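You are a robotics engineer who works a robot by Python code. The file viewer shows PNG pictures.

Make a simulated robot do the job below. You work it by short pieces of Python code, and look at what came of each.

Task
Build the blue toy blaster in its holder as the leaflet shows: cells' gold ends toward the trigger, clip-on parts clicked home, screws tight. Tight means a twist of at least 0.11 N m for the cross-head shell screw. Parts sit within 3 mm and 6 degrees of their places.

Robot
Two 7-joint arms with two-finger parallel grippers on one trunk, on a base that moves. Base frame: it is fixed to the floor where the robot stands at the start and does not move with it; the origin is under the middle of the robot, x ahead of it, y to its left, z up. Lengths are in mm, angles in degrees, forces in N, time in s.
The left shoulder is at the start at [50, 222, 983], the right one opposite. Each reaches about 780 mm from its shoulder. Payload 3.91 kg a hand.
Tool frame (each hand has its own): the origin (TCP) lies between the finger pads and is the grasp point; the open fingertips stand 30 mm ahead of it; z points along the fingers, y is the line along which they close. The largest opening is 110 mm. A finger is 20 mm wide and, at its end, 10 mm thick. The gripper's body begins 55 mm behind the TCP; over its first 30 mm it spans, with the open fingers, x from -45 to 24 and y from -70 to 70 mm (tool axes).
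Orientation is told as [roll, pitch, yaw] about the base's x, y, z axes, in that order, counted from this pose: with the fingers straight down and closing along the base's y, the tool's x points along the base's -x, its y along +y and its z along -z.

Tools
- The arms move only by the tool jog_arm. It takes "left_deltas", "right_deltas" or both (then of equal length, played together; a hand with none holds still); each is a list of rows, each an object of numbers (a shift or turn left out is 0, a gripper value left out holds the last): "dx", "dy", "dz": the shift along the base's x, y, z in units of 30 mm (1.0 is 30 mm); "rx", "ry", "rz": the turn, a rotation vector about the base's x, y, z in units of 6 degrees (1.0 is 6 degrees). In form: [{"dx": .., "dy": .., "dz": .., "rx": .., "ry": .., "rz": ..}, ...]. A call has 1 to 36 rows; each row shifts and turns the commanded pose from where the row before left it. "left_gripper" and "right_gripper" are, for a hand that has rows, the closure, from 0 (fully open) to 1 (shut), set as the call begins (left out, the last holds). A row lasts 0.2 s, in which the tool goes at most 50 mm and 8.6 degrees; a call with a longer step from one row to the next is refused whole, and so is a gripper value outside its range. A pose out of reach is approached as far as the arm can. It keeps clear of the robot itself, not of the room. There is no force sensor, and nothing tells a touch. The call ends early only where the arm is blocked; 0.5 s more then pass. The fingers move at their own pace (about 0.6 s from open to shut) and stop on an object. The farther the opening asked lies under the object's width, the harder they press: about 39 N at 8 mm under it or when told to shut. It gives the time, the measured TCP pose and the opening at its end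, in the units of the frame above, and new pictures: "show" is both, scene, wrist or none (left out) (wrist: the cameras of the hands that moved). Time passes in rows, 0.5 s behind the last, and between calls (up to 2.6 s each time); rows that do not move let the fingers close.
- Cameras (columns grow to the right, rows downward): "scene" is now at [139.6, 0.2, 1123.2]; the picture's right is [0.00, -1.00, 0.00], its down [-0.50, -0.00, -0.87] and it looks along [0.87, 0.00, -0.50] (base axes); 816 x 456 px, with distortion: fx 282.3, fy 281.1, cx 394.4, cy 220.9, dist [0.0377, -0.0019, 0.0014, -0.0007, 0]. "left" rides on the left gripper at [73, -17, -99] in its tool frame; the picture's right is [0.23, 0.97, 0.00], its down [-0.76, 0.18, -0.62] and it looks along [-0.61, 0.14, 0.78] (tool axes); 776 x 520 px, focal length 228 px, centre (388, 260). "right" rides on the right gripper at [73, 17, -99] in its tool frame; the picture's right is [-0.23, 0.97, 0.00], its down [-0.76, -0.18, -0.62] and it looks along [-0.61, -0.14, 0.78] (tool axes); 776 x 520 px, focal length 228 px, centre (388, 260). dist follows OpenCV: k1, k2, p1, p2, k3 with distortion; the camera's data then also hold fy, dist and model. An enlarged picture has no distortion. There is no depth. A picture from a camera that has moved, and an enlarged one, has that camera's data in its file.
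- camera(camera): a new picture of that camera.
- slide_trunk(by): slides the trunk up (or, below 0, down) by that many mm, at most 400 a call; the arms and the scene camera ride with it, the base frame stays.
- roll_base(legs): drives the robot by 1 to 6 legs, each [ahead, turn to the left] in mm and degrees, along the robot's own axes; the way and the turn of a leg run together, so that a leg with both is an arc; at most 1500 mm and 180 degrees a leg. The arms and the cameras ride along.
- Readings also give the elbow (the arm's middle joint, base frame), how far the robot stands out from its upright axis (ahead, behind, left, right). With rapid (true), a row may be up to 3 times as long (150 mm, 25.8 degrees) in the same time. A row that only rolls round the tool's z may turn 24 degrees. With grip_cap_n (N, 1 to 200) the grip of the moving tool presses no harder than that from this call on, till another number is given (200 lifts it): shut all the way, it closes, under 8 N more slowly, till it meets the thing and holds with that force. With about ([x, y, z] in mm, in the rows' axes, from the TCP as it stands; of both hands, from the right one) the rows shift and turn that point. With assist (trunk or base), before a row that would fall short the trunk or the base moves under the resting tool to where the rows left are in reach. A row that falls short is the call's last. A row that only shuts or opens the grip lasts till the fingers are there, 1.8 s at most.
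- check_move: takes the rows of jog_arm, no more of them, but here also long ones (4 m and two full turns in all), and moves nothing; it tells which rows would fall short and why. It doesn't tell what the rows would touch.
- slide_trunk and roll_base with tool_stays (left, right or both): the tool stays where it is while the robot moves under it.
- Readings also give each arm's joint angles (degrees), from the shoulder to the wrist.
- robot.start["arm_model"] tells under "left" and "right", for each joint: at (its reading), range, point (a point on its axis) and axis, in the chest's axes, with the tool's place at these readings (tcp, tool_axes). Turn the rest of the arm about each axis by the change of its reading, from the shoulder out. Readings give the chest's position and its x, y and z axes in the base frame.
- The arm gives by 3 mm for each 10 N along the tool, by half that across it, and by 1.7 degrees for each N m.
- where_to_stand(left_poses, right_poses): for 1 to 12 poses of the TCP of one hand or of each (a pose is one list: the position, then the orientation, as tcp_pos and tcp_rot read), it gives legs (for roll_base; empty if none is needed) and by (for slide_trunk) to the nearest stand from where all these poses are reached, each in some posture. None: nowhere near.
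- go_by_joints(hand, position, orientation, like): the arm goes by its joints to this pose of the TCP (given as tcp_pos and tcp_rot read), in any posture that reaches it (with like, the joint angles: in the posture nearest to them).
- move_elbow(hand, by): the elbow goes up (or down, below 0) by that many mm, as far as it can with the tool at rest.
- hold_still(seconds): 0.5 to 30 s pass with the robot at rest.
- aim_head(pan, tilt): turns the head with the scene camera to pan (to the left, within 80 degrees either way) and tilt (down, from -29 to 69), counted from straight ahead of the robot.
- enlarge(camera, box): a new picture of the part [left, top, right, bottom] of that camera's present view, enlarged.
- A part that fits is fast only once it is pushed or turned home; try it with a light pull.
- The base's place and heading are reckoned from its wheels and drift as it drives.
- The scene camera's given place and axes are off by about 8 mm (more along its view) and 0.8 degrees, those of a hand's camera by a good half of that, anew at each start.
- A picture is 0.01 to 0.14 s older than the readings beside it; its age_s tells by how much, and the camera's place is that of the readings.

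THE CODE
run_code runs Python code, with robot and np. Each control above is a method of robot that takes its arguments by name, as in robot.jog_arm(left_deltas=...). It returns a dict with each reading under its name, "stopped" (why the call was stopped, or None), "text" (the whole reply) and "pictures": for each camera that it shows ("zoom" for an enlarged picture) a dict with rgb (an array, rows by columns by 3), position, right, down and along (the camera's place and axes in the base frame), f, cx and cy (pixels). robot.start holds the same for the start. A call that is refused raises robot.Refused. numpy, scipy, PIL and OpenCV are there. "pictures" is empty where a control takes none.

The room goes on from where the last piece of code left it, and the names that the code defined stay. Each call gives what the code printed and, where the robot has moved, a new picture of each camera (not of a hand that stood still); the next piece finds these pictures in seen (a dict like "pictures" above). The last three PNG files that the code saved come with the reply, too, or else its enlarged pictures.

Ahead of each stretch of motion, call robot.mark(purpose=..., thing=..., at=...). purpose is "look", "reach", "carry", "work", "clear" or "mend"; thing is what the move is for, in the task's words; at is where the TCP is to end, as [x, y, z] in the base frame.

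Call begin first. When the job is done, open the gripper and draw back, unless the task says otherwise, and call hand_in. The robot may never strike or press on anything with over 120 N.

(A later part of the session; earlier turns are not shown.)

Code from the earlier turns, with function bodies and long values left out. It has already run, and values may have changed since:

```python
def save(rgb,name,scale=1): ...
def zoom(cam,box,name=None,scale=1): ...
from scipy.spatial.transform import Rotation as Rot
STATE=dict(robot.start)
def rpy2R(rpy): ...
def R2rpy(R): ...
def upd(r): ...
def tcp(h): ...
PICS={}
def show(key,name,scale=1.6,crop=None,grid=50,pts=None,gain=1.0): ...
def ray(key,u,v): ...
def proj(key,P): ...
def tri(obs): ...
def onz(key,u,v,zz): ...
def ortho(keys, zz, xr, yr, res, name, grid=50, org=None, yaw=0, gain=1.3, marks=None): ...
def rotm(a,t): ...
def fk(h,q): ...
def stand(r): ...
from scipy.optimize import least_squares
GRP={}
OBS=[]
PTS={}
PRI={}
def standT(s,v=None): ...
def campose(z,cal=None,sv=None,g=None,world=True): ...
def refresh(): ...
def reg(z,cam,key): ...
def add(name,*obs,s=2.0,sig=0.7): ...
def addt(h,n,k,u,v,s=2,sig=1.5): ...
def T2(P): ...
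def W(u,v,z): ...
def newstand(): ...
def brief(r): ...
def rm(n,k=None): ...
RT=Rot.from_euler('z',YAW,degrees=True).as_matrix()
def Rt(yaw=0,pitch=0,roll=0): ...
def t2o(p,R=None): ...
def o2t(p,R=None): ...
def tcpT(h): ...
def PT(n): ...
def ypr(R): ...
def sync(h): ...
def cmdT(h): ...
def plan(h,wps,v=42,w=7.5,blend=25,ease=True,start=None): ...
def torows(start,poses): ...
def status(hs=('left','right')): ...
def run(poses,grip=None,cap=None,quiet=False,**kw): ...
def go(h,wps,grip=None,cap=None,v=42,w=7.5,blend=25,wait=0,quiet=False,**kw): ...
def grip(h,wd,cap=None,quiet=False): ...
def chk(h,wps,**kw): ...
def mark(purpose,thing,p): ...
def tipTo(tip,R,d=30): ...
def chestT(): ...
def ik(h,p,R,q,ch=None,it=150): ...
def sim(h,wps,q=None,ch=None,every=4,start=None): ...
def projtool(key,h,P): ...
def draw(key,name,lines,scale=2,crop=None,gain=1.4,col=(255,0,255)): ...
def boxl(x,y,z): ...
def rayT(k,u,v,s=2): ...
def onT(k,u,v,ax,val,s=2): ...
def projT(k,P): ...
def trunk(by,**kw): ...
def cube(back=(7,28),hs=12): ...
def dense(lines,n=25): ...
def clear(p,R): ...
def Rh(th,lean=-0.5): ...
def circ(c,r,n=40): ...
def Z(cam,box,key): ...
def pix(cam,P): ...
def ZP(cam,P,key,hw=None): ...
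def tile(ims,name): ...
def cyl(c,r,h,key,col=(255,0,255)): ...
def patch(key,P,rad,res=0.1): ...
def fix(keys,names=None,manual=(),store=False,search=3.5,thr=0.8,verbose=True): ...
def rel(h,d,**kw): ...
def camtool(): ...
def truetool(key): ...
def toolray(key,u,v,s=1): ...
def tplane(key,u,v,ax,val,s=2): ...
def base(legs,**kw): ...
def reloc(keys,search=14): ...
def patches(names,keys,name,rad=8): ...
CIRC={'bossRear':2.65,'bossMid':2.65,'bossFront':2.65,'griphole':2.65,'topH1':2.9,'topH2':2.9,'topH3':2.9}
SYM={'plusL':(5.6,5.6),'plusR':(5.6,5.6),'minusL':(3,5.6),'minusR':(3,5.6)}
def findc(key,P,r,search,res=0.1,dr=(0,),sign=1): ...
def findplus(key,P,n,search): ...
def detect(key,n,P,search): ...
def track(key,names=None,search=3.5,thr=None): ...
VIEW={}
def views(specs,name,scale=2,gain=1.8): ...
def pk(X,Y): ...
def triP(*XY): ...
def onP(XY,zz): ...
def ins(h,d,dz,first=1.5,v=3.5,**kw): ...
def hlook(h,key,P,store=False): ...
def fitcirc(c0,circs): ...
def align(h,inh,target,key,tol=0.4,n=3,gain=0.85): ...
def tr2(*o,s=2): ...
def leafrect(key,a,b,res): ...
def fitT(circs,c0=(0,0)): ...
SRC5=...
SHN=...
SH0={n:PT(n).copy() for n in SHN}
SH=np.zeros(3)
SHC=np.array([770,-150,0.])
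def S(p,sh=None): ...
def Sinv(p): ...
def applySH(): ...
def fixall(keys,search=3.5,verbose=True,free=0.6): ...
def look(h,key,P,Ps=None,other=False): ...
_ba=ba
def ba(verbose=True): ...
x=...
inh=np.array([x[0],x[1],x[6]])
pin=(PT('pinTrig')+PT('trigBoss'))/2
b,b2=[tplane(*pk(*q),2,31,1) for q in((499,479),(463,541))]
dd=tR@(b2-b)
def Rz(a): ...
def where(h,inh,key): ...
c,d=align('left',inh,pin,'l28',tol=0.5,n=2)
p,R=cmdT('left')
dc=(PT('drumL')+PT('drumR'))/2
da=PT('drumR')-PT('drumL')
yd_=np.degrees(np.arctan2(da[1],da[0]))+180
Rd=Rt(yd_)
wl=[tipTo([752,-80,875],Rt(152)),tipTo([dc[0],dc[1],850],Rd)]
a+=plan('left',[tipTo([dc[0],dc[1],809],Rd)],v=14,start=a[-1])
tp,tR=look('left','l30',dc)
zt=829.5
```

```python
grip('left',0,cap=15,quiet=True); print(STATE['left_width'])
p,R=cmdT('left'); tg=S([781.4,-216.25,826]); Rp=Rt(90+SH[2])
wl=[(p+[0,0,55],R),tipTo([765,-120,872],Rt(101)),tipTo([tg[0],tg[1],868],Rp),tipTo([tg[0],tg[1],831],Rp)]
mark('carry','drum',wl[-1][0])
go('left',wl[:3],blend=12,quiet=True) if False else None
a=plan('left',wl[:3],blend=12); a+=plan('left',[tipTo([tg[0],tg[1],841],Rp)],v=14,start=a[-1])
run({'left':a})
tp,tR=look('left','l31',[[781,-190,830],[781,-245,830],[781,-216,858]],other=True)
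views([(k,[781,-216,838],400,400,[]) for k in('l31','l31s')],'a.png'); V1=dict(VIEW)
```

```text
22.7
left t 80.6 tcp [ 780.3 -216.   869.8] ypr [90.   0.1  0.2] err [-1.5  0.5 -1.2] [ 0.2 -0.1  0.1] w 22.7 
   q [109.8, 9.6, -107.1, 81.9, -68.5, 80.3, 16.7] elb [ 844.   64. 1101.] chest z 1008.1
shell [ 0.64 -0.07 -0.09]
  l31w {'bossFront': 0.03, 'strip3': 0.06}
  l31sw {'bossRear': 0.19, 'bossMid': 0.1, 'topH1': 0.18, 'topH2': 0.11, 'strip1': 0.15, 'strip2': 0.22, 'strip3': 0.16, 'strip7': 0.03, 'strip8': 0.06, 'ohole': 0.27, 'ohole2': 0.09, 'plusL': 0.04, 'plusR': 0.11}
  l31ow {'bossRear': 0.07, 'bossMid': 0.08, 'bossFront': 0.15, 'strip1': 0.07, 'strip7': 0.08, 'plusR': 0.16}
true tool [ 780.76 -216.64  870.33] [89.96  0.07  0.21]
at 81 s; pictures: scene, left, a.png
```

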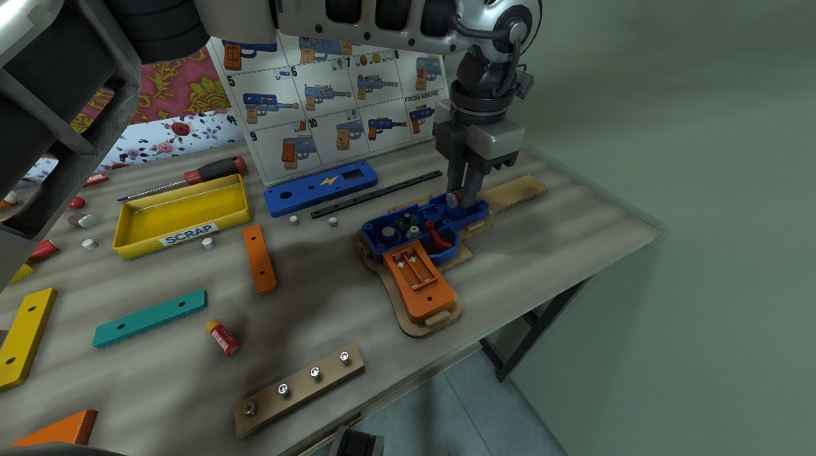

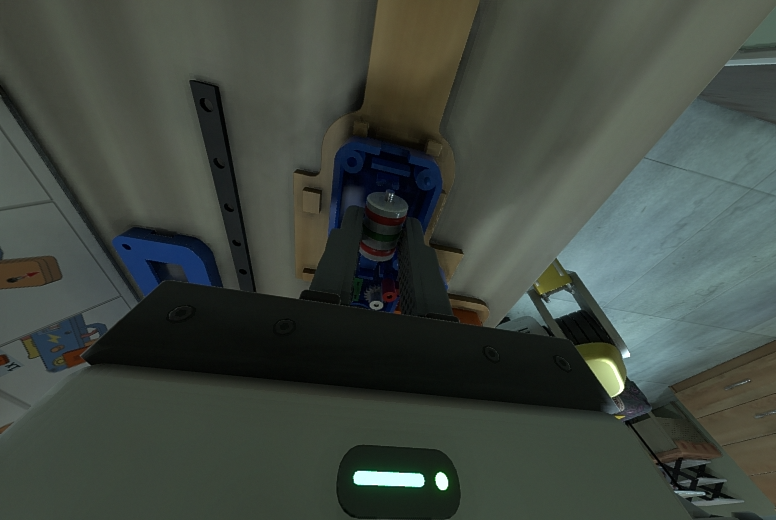

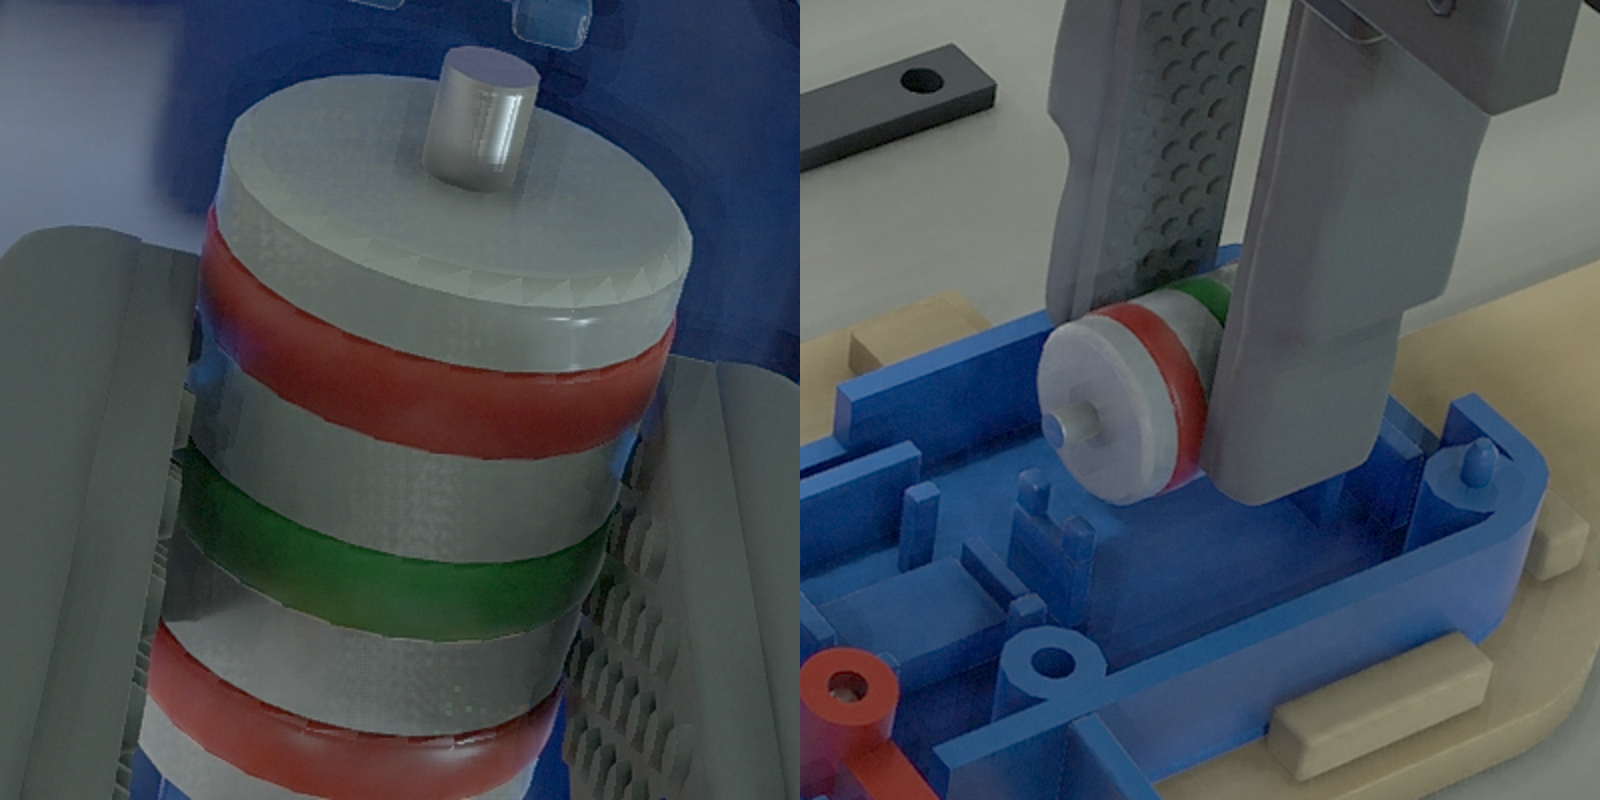

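```python
(p1,d1),(p2,d2)=rayT(*pk(492,66),1),rayT(*pk(1052,432),1); ax=-tR[:,0]
sol=np.linalg.solve(np.c_[d1,-d2,ax],p2-p1); A=p1+sol[0]*d1; B=p2+sol[1]*d2; print(sol,A,B,tR.T@((A+B)/2-tp))
def circx(c,ax,r,n=40):
    ax=np.asarray(ax,float)/np.linalg.norm(ax); e1=np.cross(ax,[0,0,1.]); e1/=np.linalg.norm(e1); e2=np.cross(ax,e1); t=np.linspace(0,2*np.pi,n)
    return np.asarray(c)+r*(np.outer(np.cos(t),e1)+np.outer(np.sin(t),e2))
C=(A+B)/2
def dl(k): return [projT(k,circx(A,ax,2.5)),projT(k,circx(B,ax,2.5)),projT(k,circx(C-17.5*ax,ax,12)),projT(k,circx(C+17.5*ax,ax,12))]+[(projT(k,PT(n)),(0,255,0)) for n in('forkA1','forkA2','forkB1','forkB2')]
views([(k,[781,-216,838],360,400,dl(k)) for k in('l31','l31s','l31o')],'a.png',1.5)
print([PT(n) for n in('forkA1','forkA2','forkB1','forkB2')])
```

```text
[131.97 427.73  46.8 ] [ 781.36 -239.34  842.18] [ 781.39 -192.54  842.35] [-0.6  -0.58 28.07]
[array([ 787.41, -195.86,  828.23]), array([ 777.36, -195.79,  828.34]), array([ 787.48, -237.1 ,  827.64]), array([ 777.37, -236.88,  827.87])]
at 81 s; pictures: a.png
```

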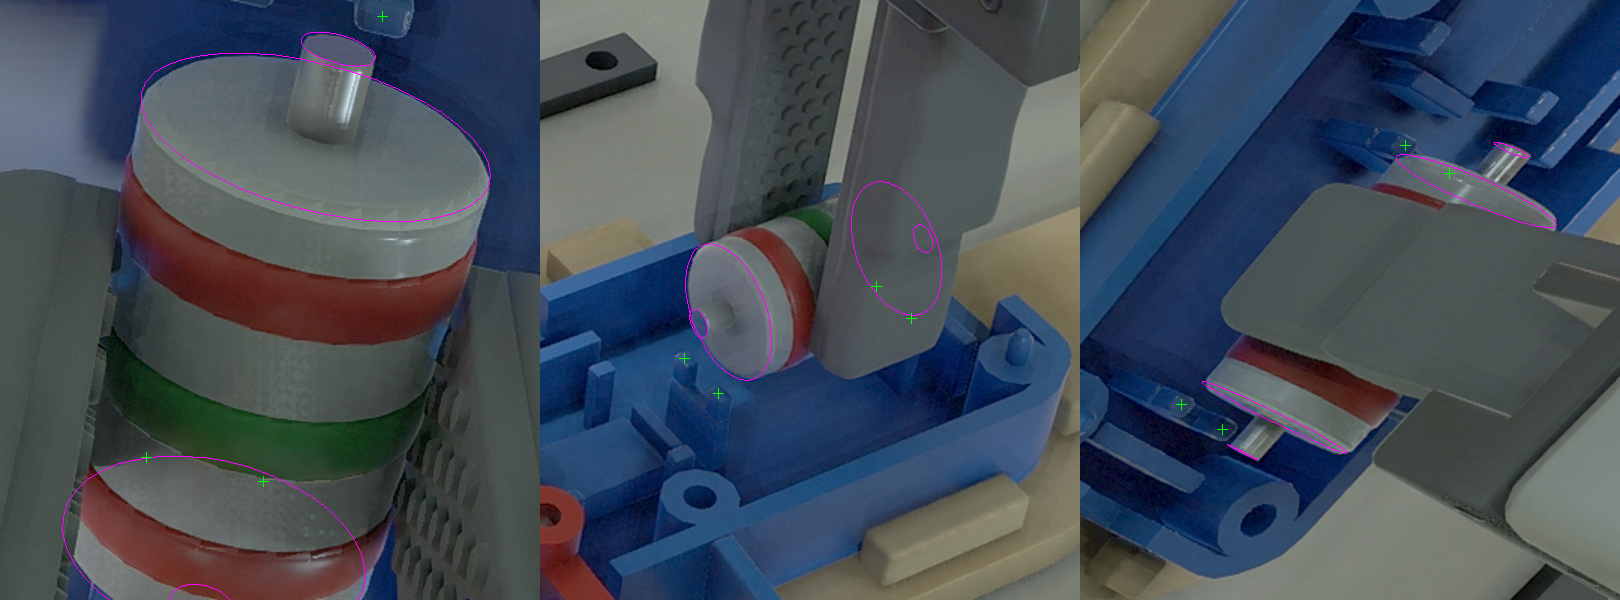

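```python
inh=tR.T@(C-tp); tg=np.mean([PT(n) for n in('forkA1','forkA2','forkB1','forkB2')],0); d=tg-C
mark('work','drum',[tg[0],tg[1],854])
ins('left',d[:2]*0.9,-10.5,first=1,v=6,quiet=True)
tp,tR=look('left','l32',[[781,-190,830],[781,-245,830]]); c=tp+tR@inh; d=tg-c; print(c,d)
if abs(d[0])<0.7:
    ins('left',d[:2]*0.7,825.8-c[2]-2.5,first=0.6,v=3)
    tp,tR=look('left','l33',[[781,-190,830],[781,-245,830]],other=True); print(tp+tR@inh)
    views([(k,[781,-216,828],360,400,[]) for k in('l33','l33s','l33o')],'a.png',1.5)
```

```text
shell [ 0.69 -0.2  -0.12]
  l32w {'bossFront': 0.05, 'strip3': 0.13}
  l32sw {'bossRear': 0.12, 'bossMid': 0.04, 'topH1': 0.16, 'topH2': 0.12, 'strip1': 0.18, 'strip2': 0.11, 'strip3': 0.13, 'strip7': 0.06, 'strip8': 0.09, 'ohole': 0.24, 'ohole2': 0.15, 'plusL': 0.02, 'plusR': 0.06}
true tool [ 782.55 -216.57  860.45] [89.94  0.09  0.19]
[ 783.18 -215.88  832.38] [-0.77 -0.53 -4.36]
at 81 s; pictures: scene, left, 300_zoom.png, 301_zoom.png, 302_zoom.png
```

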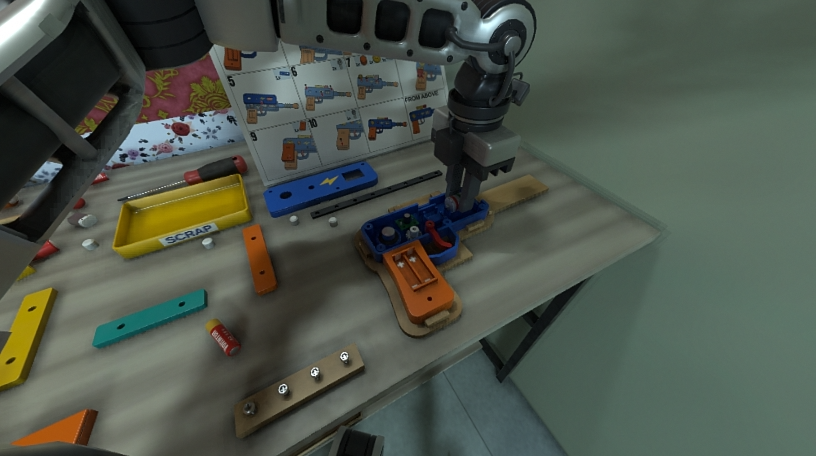

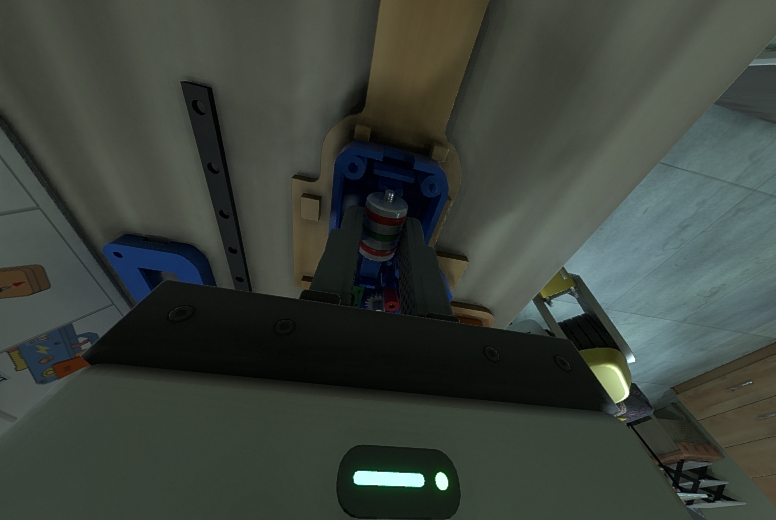

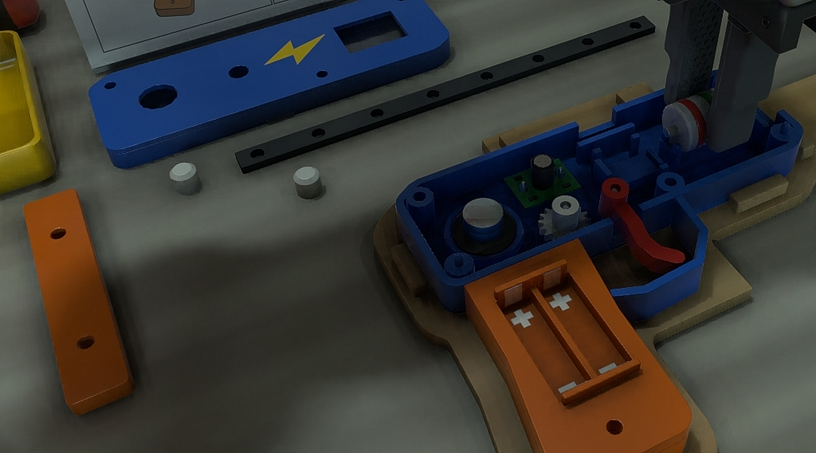

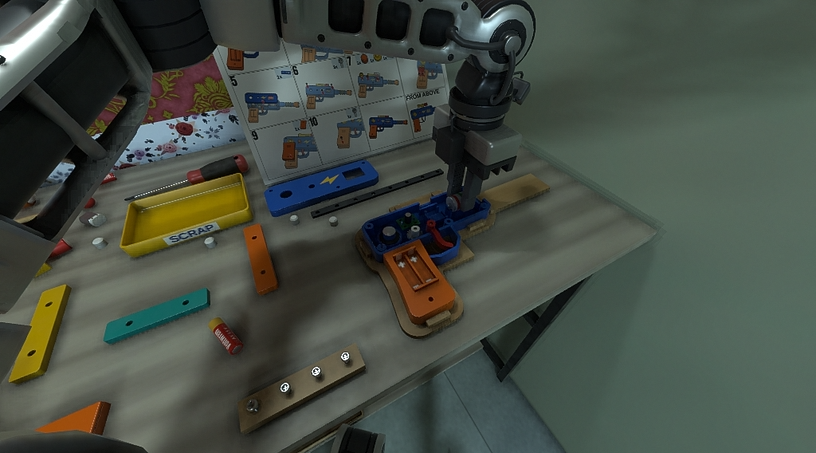

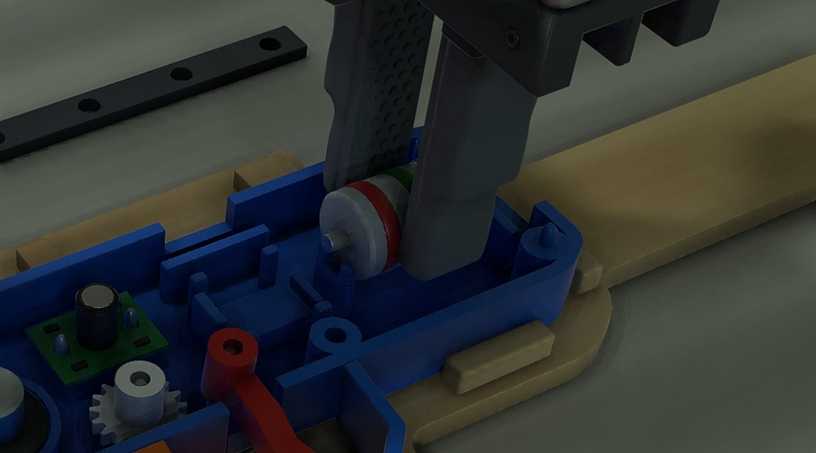

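```python
ins('left',d[:2]*0.8,825.8-c[2]-2.5,first=0.6,v=3)
tp,tR=look('left','l33',[[781,-190,830],[781,-245,830]],other=True); print(tp+tR@inh)
views([(k,[781,-216,828],360,400,[]) for k in('l33','l33s','l33o')],'a.png',1.5)
```

```text
left t 82.7 tcp [ 781.4 -216.9  852.3] ypr [89.8  0.2 -0. ] err [-0.8  0.4  0.9] [-0.  -0.2 -0.1] w 22.7 
   q [108.0, 9.5, -108.1, 82.2, -70.1, 78.3, 17.0] elb [ 845.   58. 1092.] chest z 1008.2
shell [ 0.65 -0.1  -0.12]
  l33w {'bossFront': 0.04, 'strip3': 0.07}
  l33sw {'bossRear': 0.18, 'bossMid': 0.12, 'topH1': 0.18, 'topH2': 0.08, 'strip1': 0.08, 'strip2': 0.17, 'strip3': 0.07, 'strip7': 0.07, 'strip8': 0.03, 'ohole': 0.35, 'ohole2': 0.12, 'plusL': 0.02, 'plusR': 0.04}
  l33ow {'bossRear': 0.0, 'bossMid': 0.07, 'bossFront': 0.12, 'strip1': 0.2, 'strip7': 0.12, 'plusR': 0.15}
true tool [ 781.71 -217.41  852.65] [89.92  0.23 -0.01]
[ 782.4  -216.81  824.58]
at 83 s; pictures: scene, left, a.png
```

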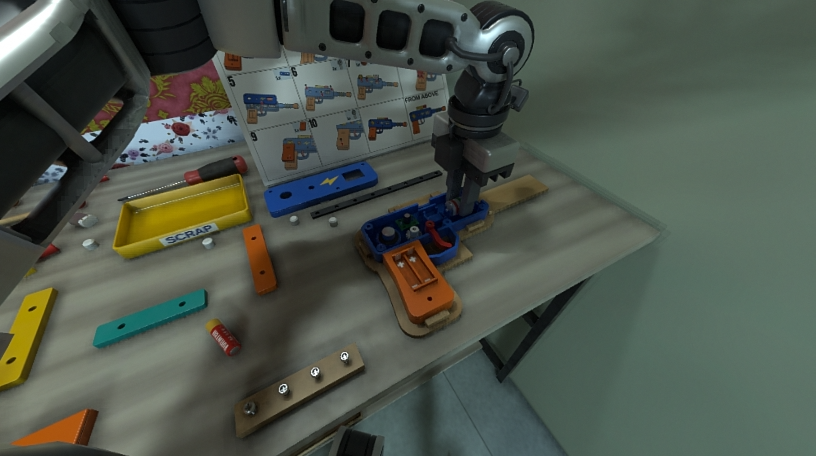

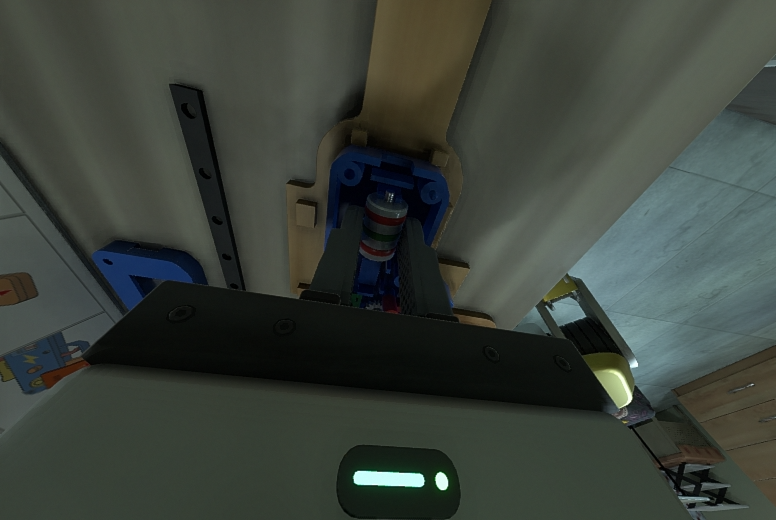

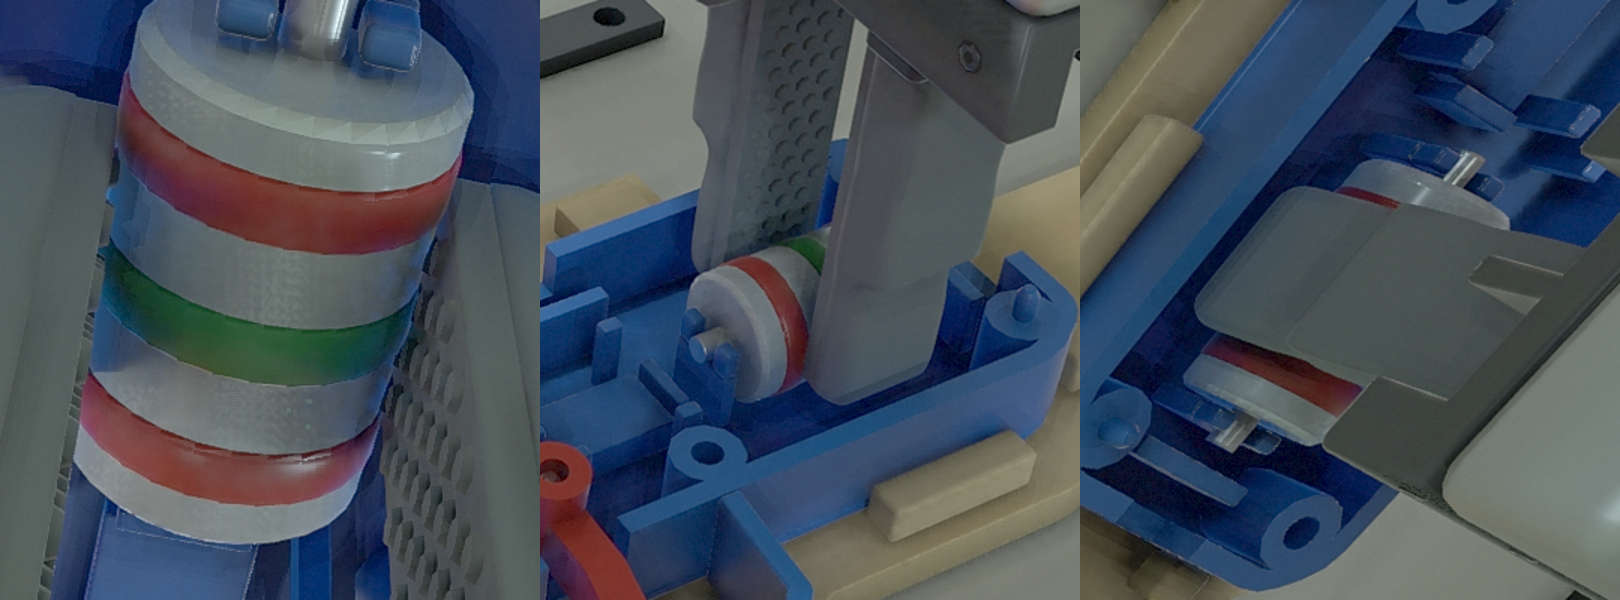

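```python
rel('left',[0,0,-1.5],quiet=True)
mark('clear','drum',[782,-216,900])
rel('left',[0,0,2.5],grip=30,wait=1,quiet=True)
p,R=cmdT('left'); mc=np.array([1044,301.4]); Rm=Rt(143)
wl=[(p+[0,0,50],R),tipTo([880,60,900],Rt(115)),tipTo([1010,260,885],Rt(138)),tipTo([mc[0],mc[1],842],Rm)]
sim('left',wl+[tipTo([mc[0],mc[1],811],Rm)],every=4)
mark('reach','motor',[mc[0],mc[1],841])
run({'left':plan('left',[(p+[0,0,18],R)],v=25)},quiet=True)
go('left',wl,grip=44,blend=15)
tp,tR=hlook('left','l34',[mc[0],mc[1],810]); ZP('scene',[mc[0],mc[1],810],'l34s')
views([('l34',None,500,453,[]),('l34s',None,350,453,[])],'a.png')
```

```text
0 [ 782. -217.  877.] [ 110.   10. -107.   81.  -68.   81.   16.] e0.0 elb [ 844.   62. 1104.]
4 [827. -90. 915.] [ 120.   35. -108.  105.  -67.   84.   25.] e0.0 elb [ 879.  193. 1128.]
8 [882.  60. 929.] [ 129.   65. -113.  118.  -70.   94.   25.] e0.0 elb [ 862.  347. 1091.]
12 [968. 195. 920.] [ 134.   87. -116.  108.  -82.  107.   12.] e0.0 elb [ 818.  426. 1024.]
16 [1044.  301.  857.] [ 130.   94. -120.   89.  -93.  100.   -3.] e0.0 elb [798. 445. 997.]
17 [1044.  301.  841.] [ 129.   95. -122.   89.  -93.   97.   -3.] e0.0 elb [797. 446. 995.]
left t 88.6 tcp [1042.3  301.8  871.9] ypr [142.8  -0.1  -0. ] err [-1.7  0.4 -0.1] [-0.   0.1 -0.2] w 43.8 
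   q [122.9, 93.7, -110.1, 88.5, -92.4, 102.8, -3.0] elb [ 798.  445. 1000.] chest z 1006.0
l34w fix [0. 0. 0.] [0. 0. 0.] {}
true tool [1042.61  302.82  872.2 ] [142.76  -0.02  -0.06]
at 89 s; pictures: scene, left, a.png
```

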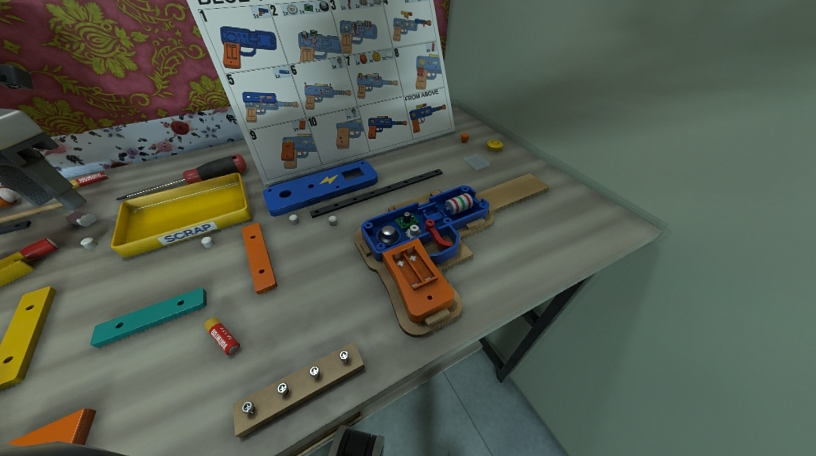

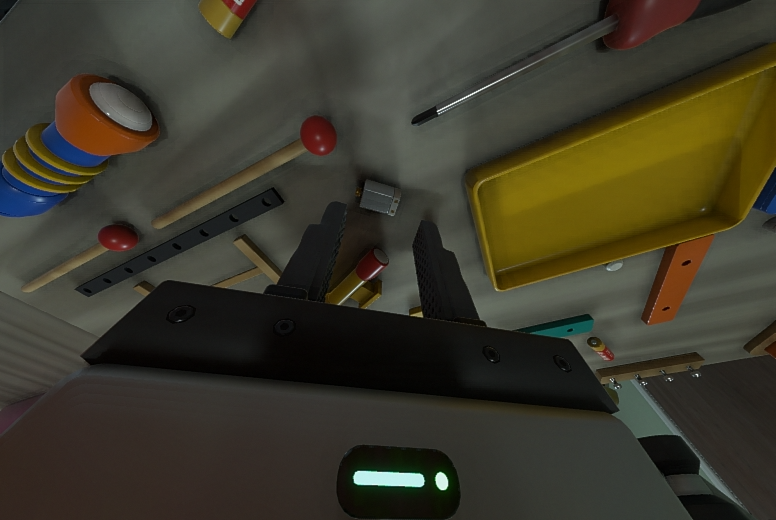

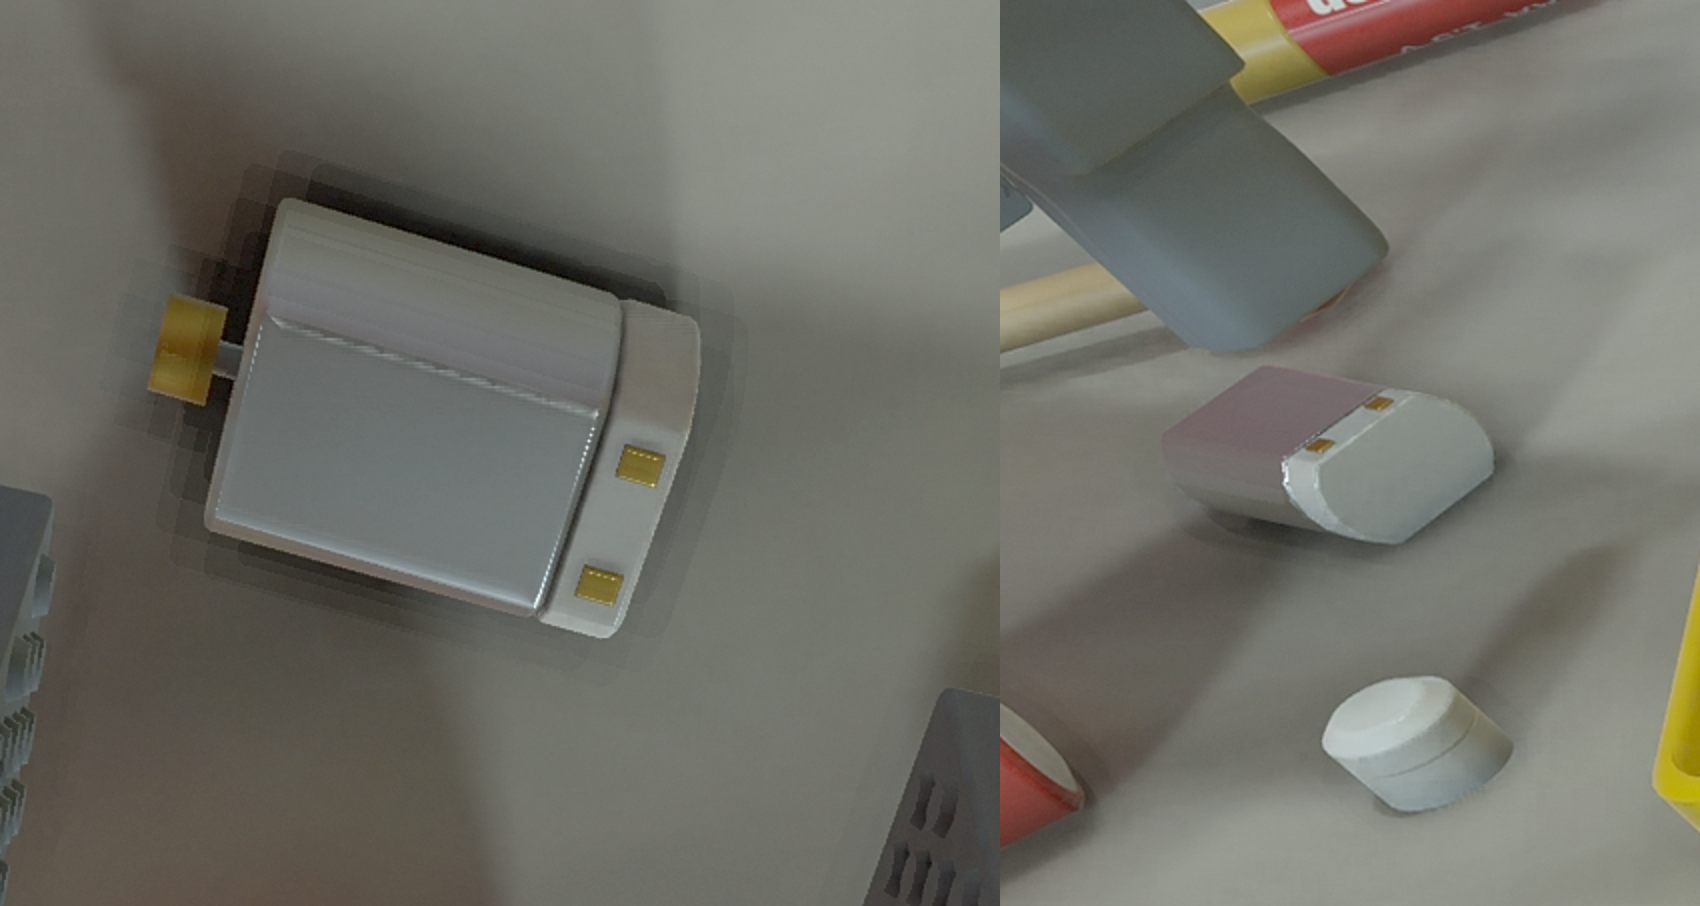

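```python
def addP(n,*XY,sig=0.7):
    for q in XY: OBS.append((n,*pk(*q),sig))
addP('motT2',(641,467),(1380,403)); addP('motT1',(599,587),(1321,445)); addP('capD',(1390,712))
ZP('left',[PT('ballA'),PT('sdTip'),PT('stB1')],'l34b')
for n,(uv,b) in track('l34b').items(): OBS.append((n,'l34b',*uv,0.6)); print(n)
ba(False); tp,tR=truetool('l34'); print(tp,PT('motT1'),PT('motT2'))
zt=(PT('motT1')[2]+PT('motT2')[2])/2-0.5
Q=[onP(q,zt) for q in[(266,318),(212,520),(686,436),(620,632)]]; print(np.round(Q,1))
mc=np.mean(Q,0); axm=(Q[0]+Q[1]-Q[2]-Q[3])/2; print(mc,np.linalg.norm(axm),np.degrees(np.arctan2(axm[1],axm[0])))
e=onP((272,320),zt)-onP((597,414),zt); print(np.degrees(np.arctan2(e[1],e[0])))
pn=[onP(q,808) for q in[(170,296),(148,390),(226,308),(205,404)]]; print('pinion dia',np.linalg.norm(pn[0]-pn[1]),[(q-mc)@axm/np.linalg.norm(axm) for q in pn])
```

```text
[1041.95  301.11  872.31] [1035.72  296.56  816.5 ] [1041.74  291.29  816.52]
[[1058.4  307.2  816. ]
 [1048.9  315.8  816. ]
 [1042.2  288.2  816. ]
 [1032.2  296.7  816. ]]
[1045.43  301.98  816.01] 25.151049355234672 49.234520342950994
49.00731959014997
pinion dia 6.060605915783031 [np.float64(18.048104938382323), np.float64(18.13339294080905), np.float64(14.720062094051665), np.float64(14.646748378326981)]
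at 89 s; pictures: 327_zoom.png, 328_zoom.png
```

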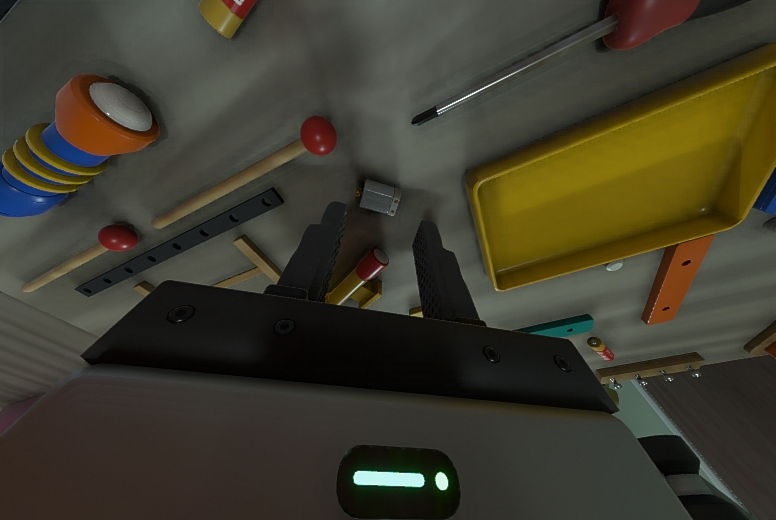

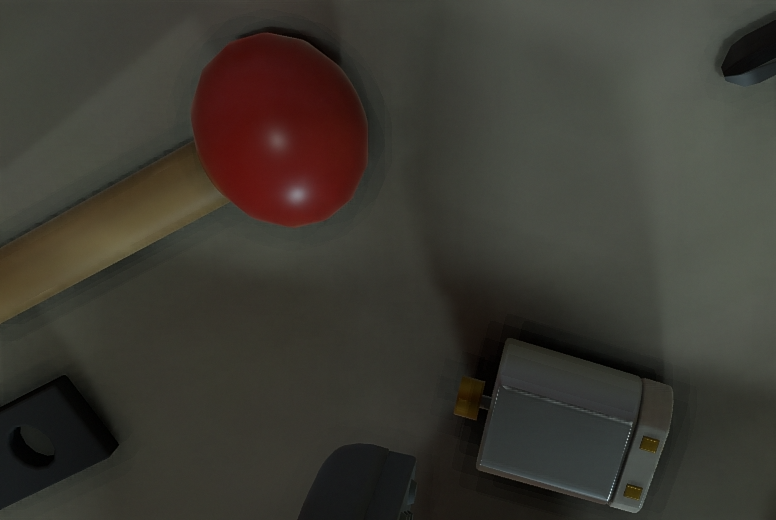

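```python
p,R=cmdT('left'); d=np.array([mc[0],mc[1],842.0])-tp; R2=Rz(139.1-ypr(tR)[0])@R
go('left',[(p+[d[0],d[1],-16],R2),(p+d,R2)],v=10,blend=3,wait=1)
ZP('left',[mc[0],mc[1],812],'l35'); views([('l35',None,776,520,[])],'a.png',1.6)
```

```text
left t 89.8 tcp [1044.9  303.1  840. ] ypr [139.2  -0.2   0.1] err [-2.5  1.3 -1.7] [ 0.1  0.2 -0.2] w 43.8 
   q [119.4, 94.0, -112.4, 88.2, -92.2, 97.0, -6.9] elb [ 800.  442. 1000.] chest z 1005.9
at 90 s; pictures: scene, left, a.png
```

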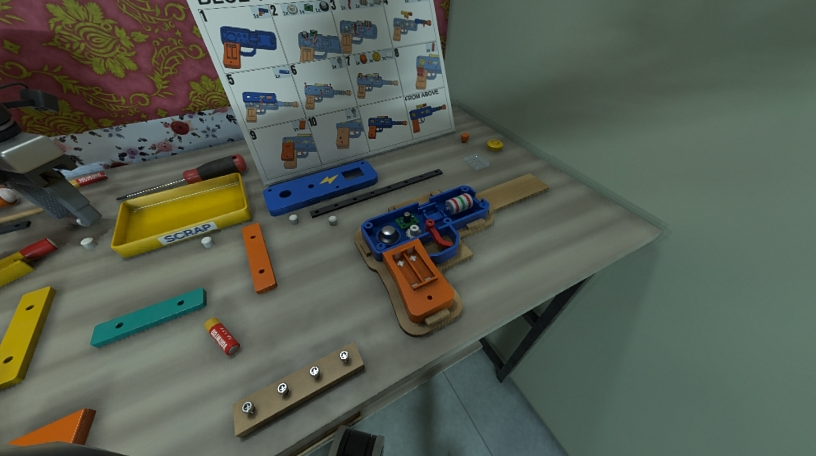

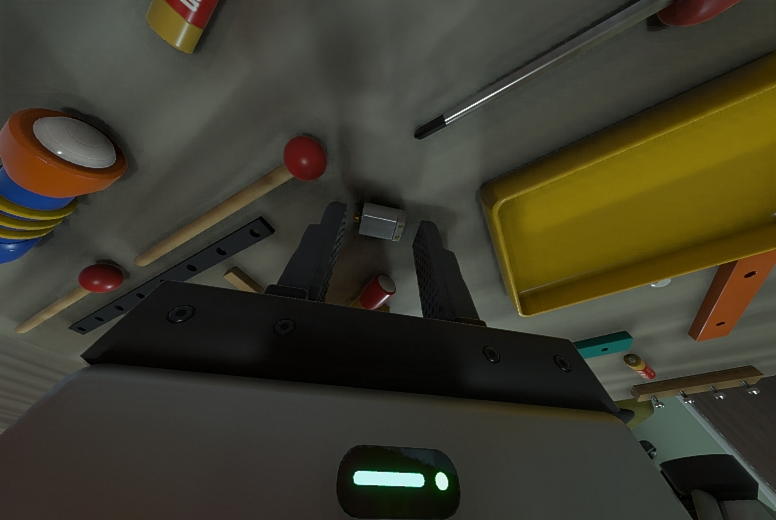

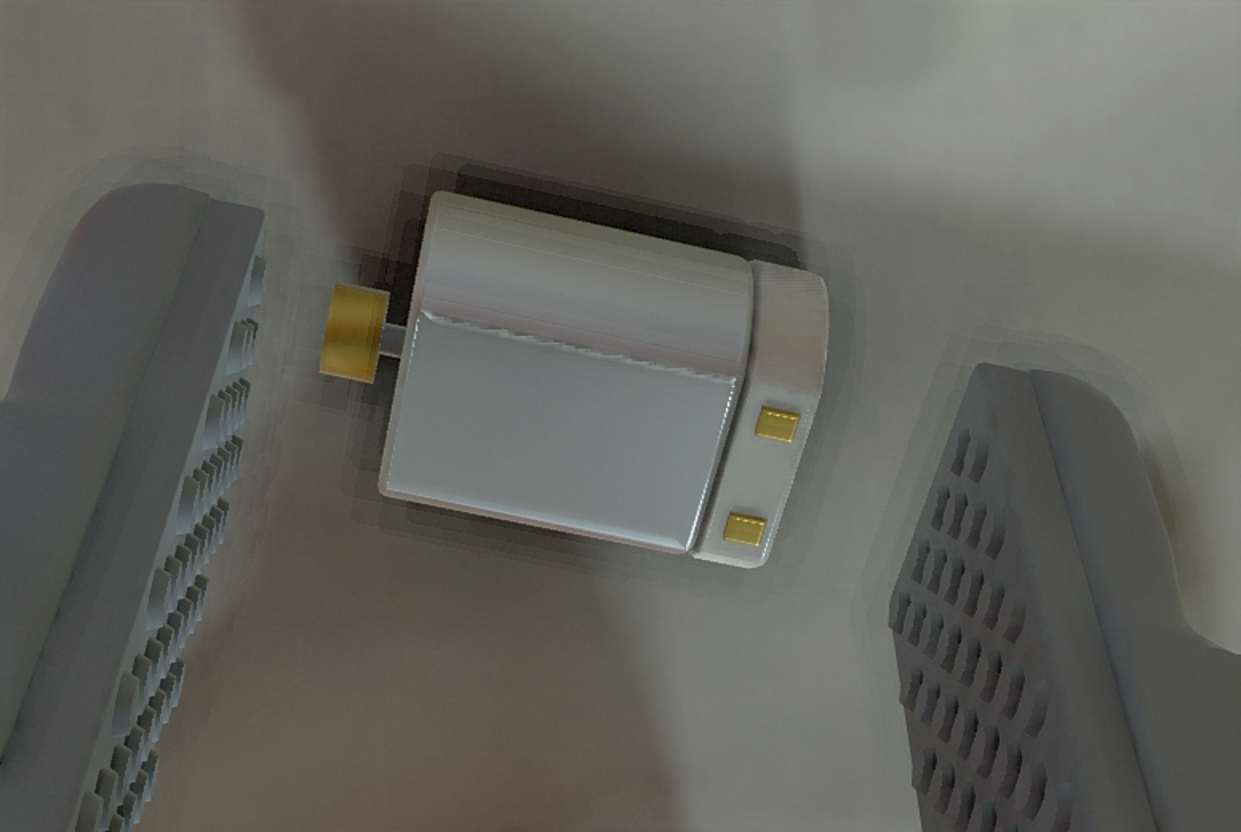

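```python
for zz in(24,25,26,27):
    Q=[tplane(*pk(*q),2,zz,1) for q in[(417,313),(382,493),(818,397),(766,562)]]; a=(Q[0]+Q[1]-Q[2]-Q[3])/2
    T=[tplane(*pk(*q),2,zz-0.5,1) for q in[(777,424),(745,528)]]
    print(zz,np.mean(Q,0),np.linalg.norm(a),np.linalg.norm(T[0]-T[1]),np.linalg.norm((T[0]+T[1]-Q[0]-Q[1])/2))
T0=(PT('motT1')+PT('motT2'))/2; print(np.linalg.norm(PT('motT1')-PT('motT2')),np.linalg.norm(T0-np.array([1053.65,311.5,816])))
print('tip',tplane(*pk(263,210),0,10,1),tplane(*pk(978,363),0,10,1))
```

```text
24 [ 0.82 -0.72 24.  ] 24.91513609768465 7.771520509290205 22.859851358228703
25 [ 0.24 -0.61 25.  ] 25.125126737513174 7.837297909700959 23.05320090549264
26 [-0.34 -0.51 26.  ] 25.335117377341703 7.903075310111699 23.2465514738993
27 [-0.92 -0.4  27.  ] 25.545108017170232 7.968852710522439 23.439903038179125
7.9956047603754525 23.05901239620893
tip [ 10.  -23.1  27.4] [10.   21.46 27.18]
at 90 s; pictures: none, as the robot has not moved
```

```python
grip('left',0,cap=20,quiet=True); print(STATE['left_width']); camtool()
ZP('left',[mc[0],mc[1],812],'l36')
p,R=cmdT('left'); tg=S([781.3,-172.1,824.6]); Rp=Rt(SH[2])
wl=[(p+[0,0,60],R),tipTo([900,110,895],Rt(85)),tipTo([tg[0],tg[1],875],Rp)]
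sim('left',wl,every=6)
mark('carry','motor',[tg[0],tg[1],858])
a=plan('left',[(p+[0,0,12],R)],v=12); a+=plan('left',wl,blend=15,start=a[-1]); a+=plan('left',[tipTo([tg[0],tg[1],843],Rp)],v=14,start=a[-1])
run({'left':a})
tp,tR=look('left','l37',[[781,-150,830],[781,-195,830],[781,-172,850]],other=True)
views([(k,[781,-172,836],400,400,[]) for k in('l37','l37s')],'a.png')
```

```text
25.2
left 28 [ 69.89 -12.57 -94.9 ] [0.91 0.94 0.8 ]
right 14 [ 77.95  23.44 -91.96] [1.05 0.59 0.82]
0 [1047.  302.  866.] [ 121.   93. -110.   88.  -92.  101.   -7.] e0.0 elb [ 801.  442. 1001.]
6 [948. 173. 917.] [ 125.   86. -106.  113.  -80.  106.  -10.] e0.0 elb [ 824.  420. 1025.]
12 [865.  27. 919.] [ 120.   60. -104.  118.  -71.   94.  -24.] e0.0 elb [ 878.  314. 1084.]
18 [ 806. -115.  909.] [112.  31. -99. 103. -71.  88. -53.] e0.0 elb [ 885.  162. 1101.]
21 [ 782. -172.  905.] [109.  19. -97.  92. -72.  88. -69.] e0.0 elb [ 869.  103. 1096.]
left t 96.8 tcp [ 781.1 -171.6  871.2] ypr [-0.3  0.1 -0.1] err [-0.9  0.6 -1.8] [-0.1 -0.1 -0.2] w 25.2 
   q [105.4, 19.6, -98.6, 94.4, -76.0, 85.6, -67.7] elb [ 874.  104. 1076.] chest z 1005.9
shell [ 0.52 -0.22 -0.19]
  l37w {'bossRear': 0.1, 'bossMid': 0.04, 'bossFront': 0.03, 'strip1': 0.11, 'strip7': 0.17, 'strip8': 0.13, 'ohole2': 0.05, 'plusL': 0.04, 'plusR': 0.04}
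  l37sw {'bossRear': 0.15, 'bossMid': 0.09, 'bossFront': 0.11, 'topH1': 0.14, 'topH2': 0.08, 'strip1': 0.15, 'strip3': 0.12, 'strip7': 0.04, 'strip8': 0.11, 'ohole': 0.35, 'ohole2': 0.16, 'plusL': 0.02, 'plusR': 0.06}
  l37ow {'bossRear': 0.11, 'bossMid': 0.08, 'bossFront': 0.17, 'strip1': 0.13, 'strip2': 0.04, 'plusR': 0.14}
true tool [ 781.33 -171.27  872.  ] [-0.31  0.07 -0.23]
at 97 s; pictures: scene, left, a.png
```

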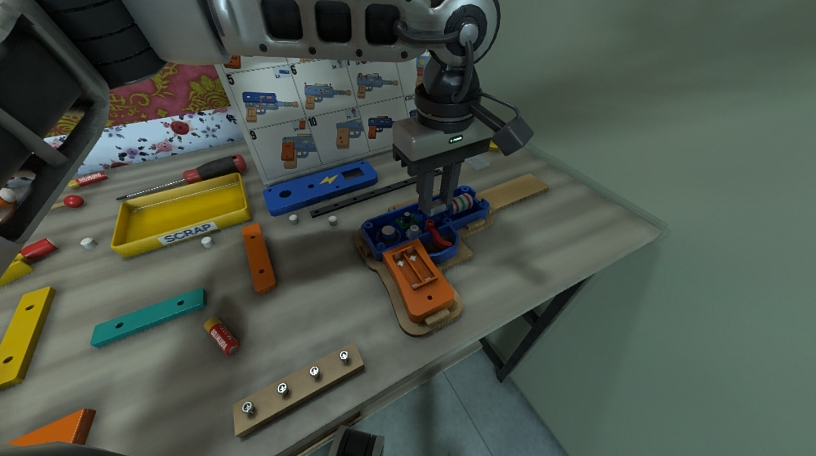

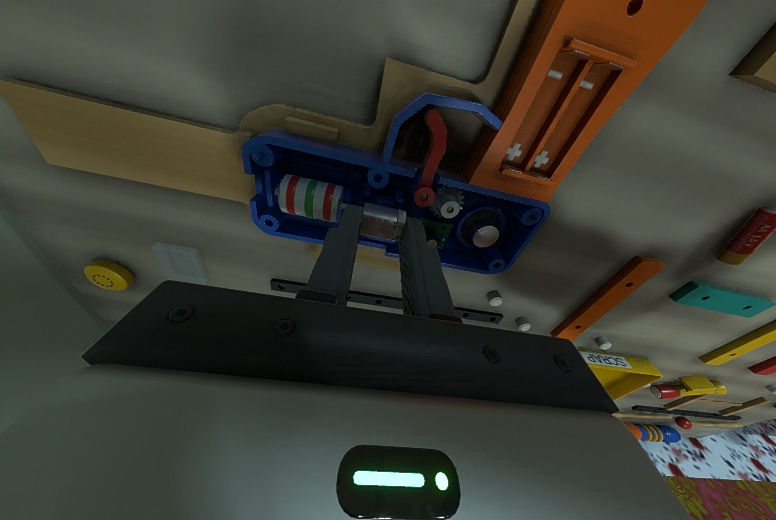

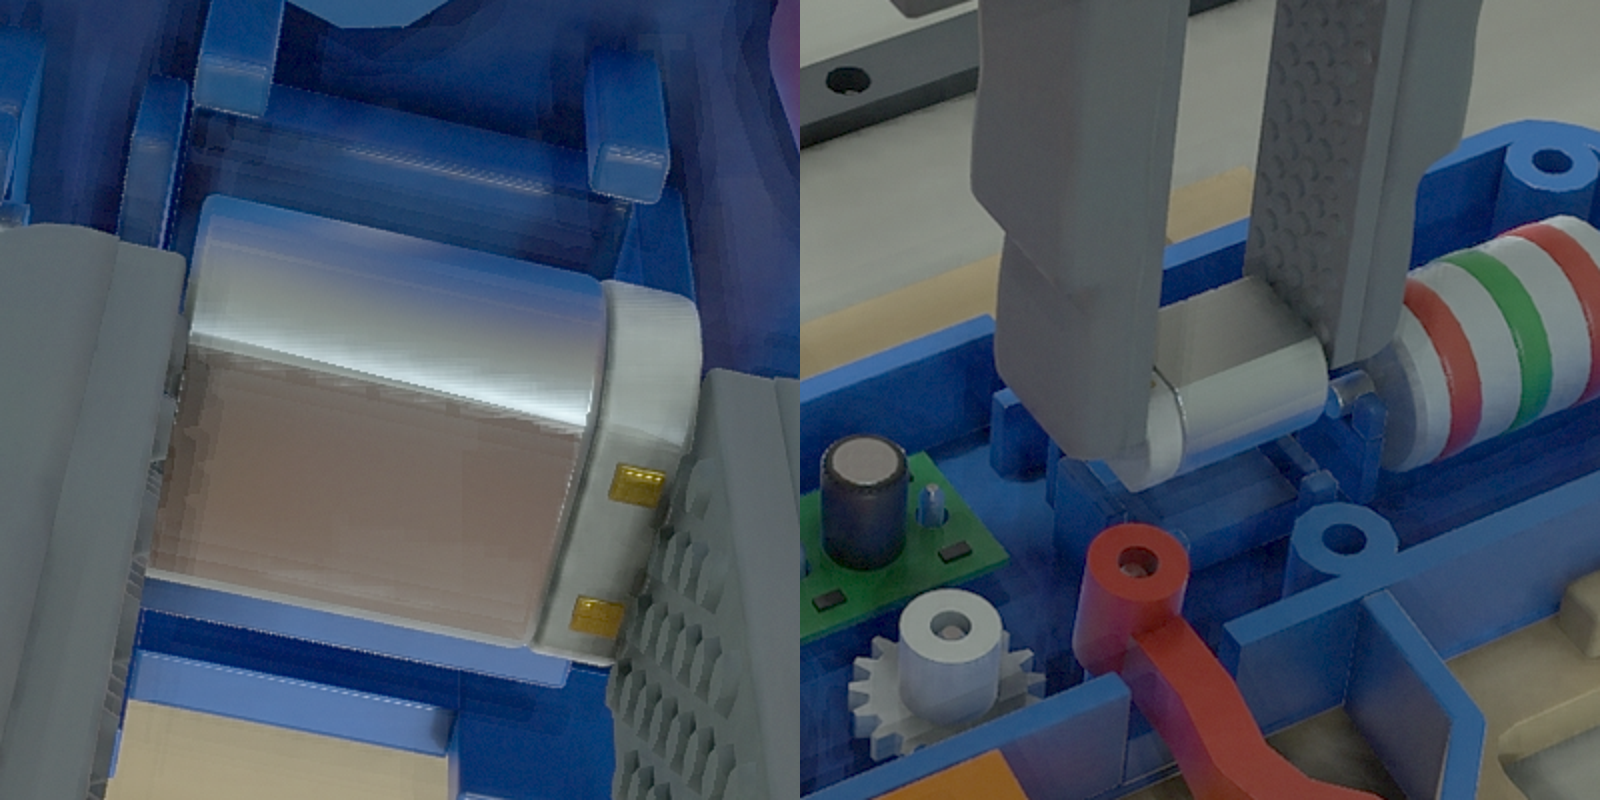

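```python
a,ea=triP((585,432),(1172,383)); b,eb=triP((187,347),(1312,333)); c,ec=triP((149,570),(1257,278)); print(a,ea,b,eb,c,ec)
zt=np.mean([a[2],b[2],c[2]]); T1,T2_=onP((637,485),zt+0.5),onP((597,617),zt+0.5); rear=onP((687,450),zt); print(T1,T2_,rear)
print('posts',triP((232,87),(1318,483)),PT('mpD'),onP((628,174),826.1),PT('mpC'))
print('front wall inner',onP((188,85),820.7),onP((165,240),820.7),'rear wall inner',onP((612,270),827.5),onP((630,215),817.7))
def motor(c,k):
    L=boxl((c[0]-6.5,c[0]+6.5),(c[1]-12.6,c[1]+12.6),(zt,zt))[:1]; L.append(circx([c[0],c[1]+12.6,zt-7.75],[0,1,0],10)); L.append(circx([c[0],c[1]-12.6,zt-7.75],[0,1,0],10)); L.append(circx([c[0],c[1]-18.1,zt-7.75],[0,1,0],3))
    return [projT(k,l) for l in L]
cm=np.array([np.mean([(b[0]+c[0])/2,(T1[0]+T2_[0])/2]),((b[1]+c[1])/2-0.3+rear[1])/2,zt]); print(cm,np.mean([PT(n) for n in('mpA','mpB','mpC','mpD')],0))
views([(k,[781,-172,838],360,360,motor(cm,k)) for k in('l37','l37s','l37o')],'a.png',1.5)
```

```text
[ 775.49 -163.47  846.66] 0.44 [ 775.26 -183.45  846.48] 0.34 [ 787.89 -183.56  846.15] 0.15
[ 777.2  -160.43  846.93] [ 785.22 -160.46  846.93] [ 774.99 -158.42  846.43]
posts (array([ 770.49, -183.66,  825.26]), 0.12) [ 770.02 -183.42  825.89] [ 770.07 -161.91  826.1 ] [ 770.07 -161.58  826.  ]
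front wall inner [ 772.71 -186.13  820.7 ] [ 782.11 -185.97  820.7 ] rear wall inner [ 775.09 -161.56  827.5 ] [ 776.  -159.9  817.7]
[ 781.39 -171.11  846.43] [ 781.97 -172.46  826.07]
at 97 s; pictures: a.png
```

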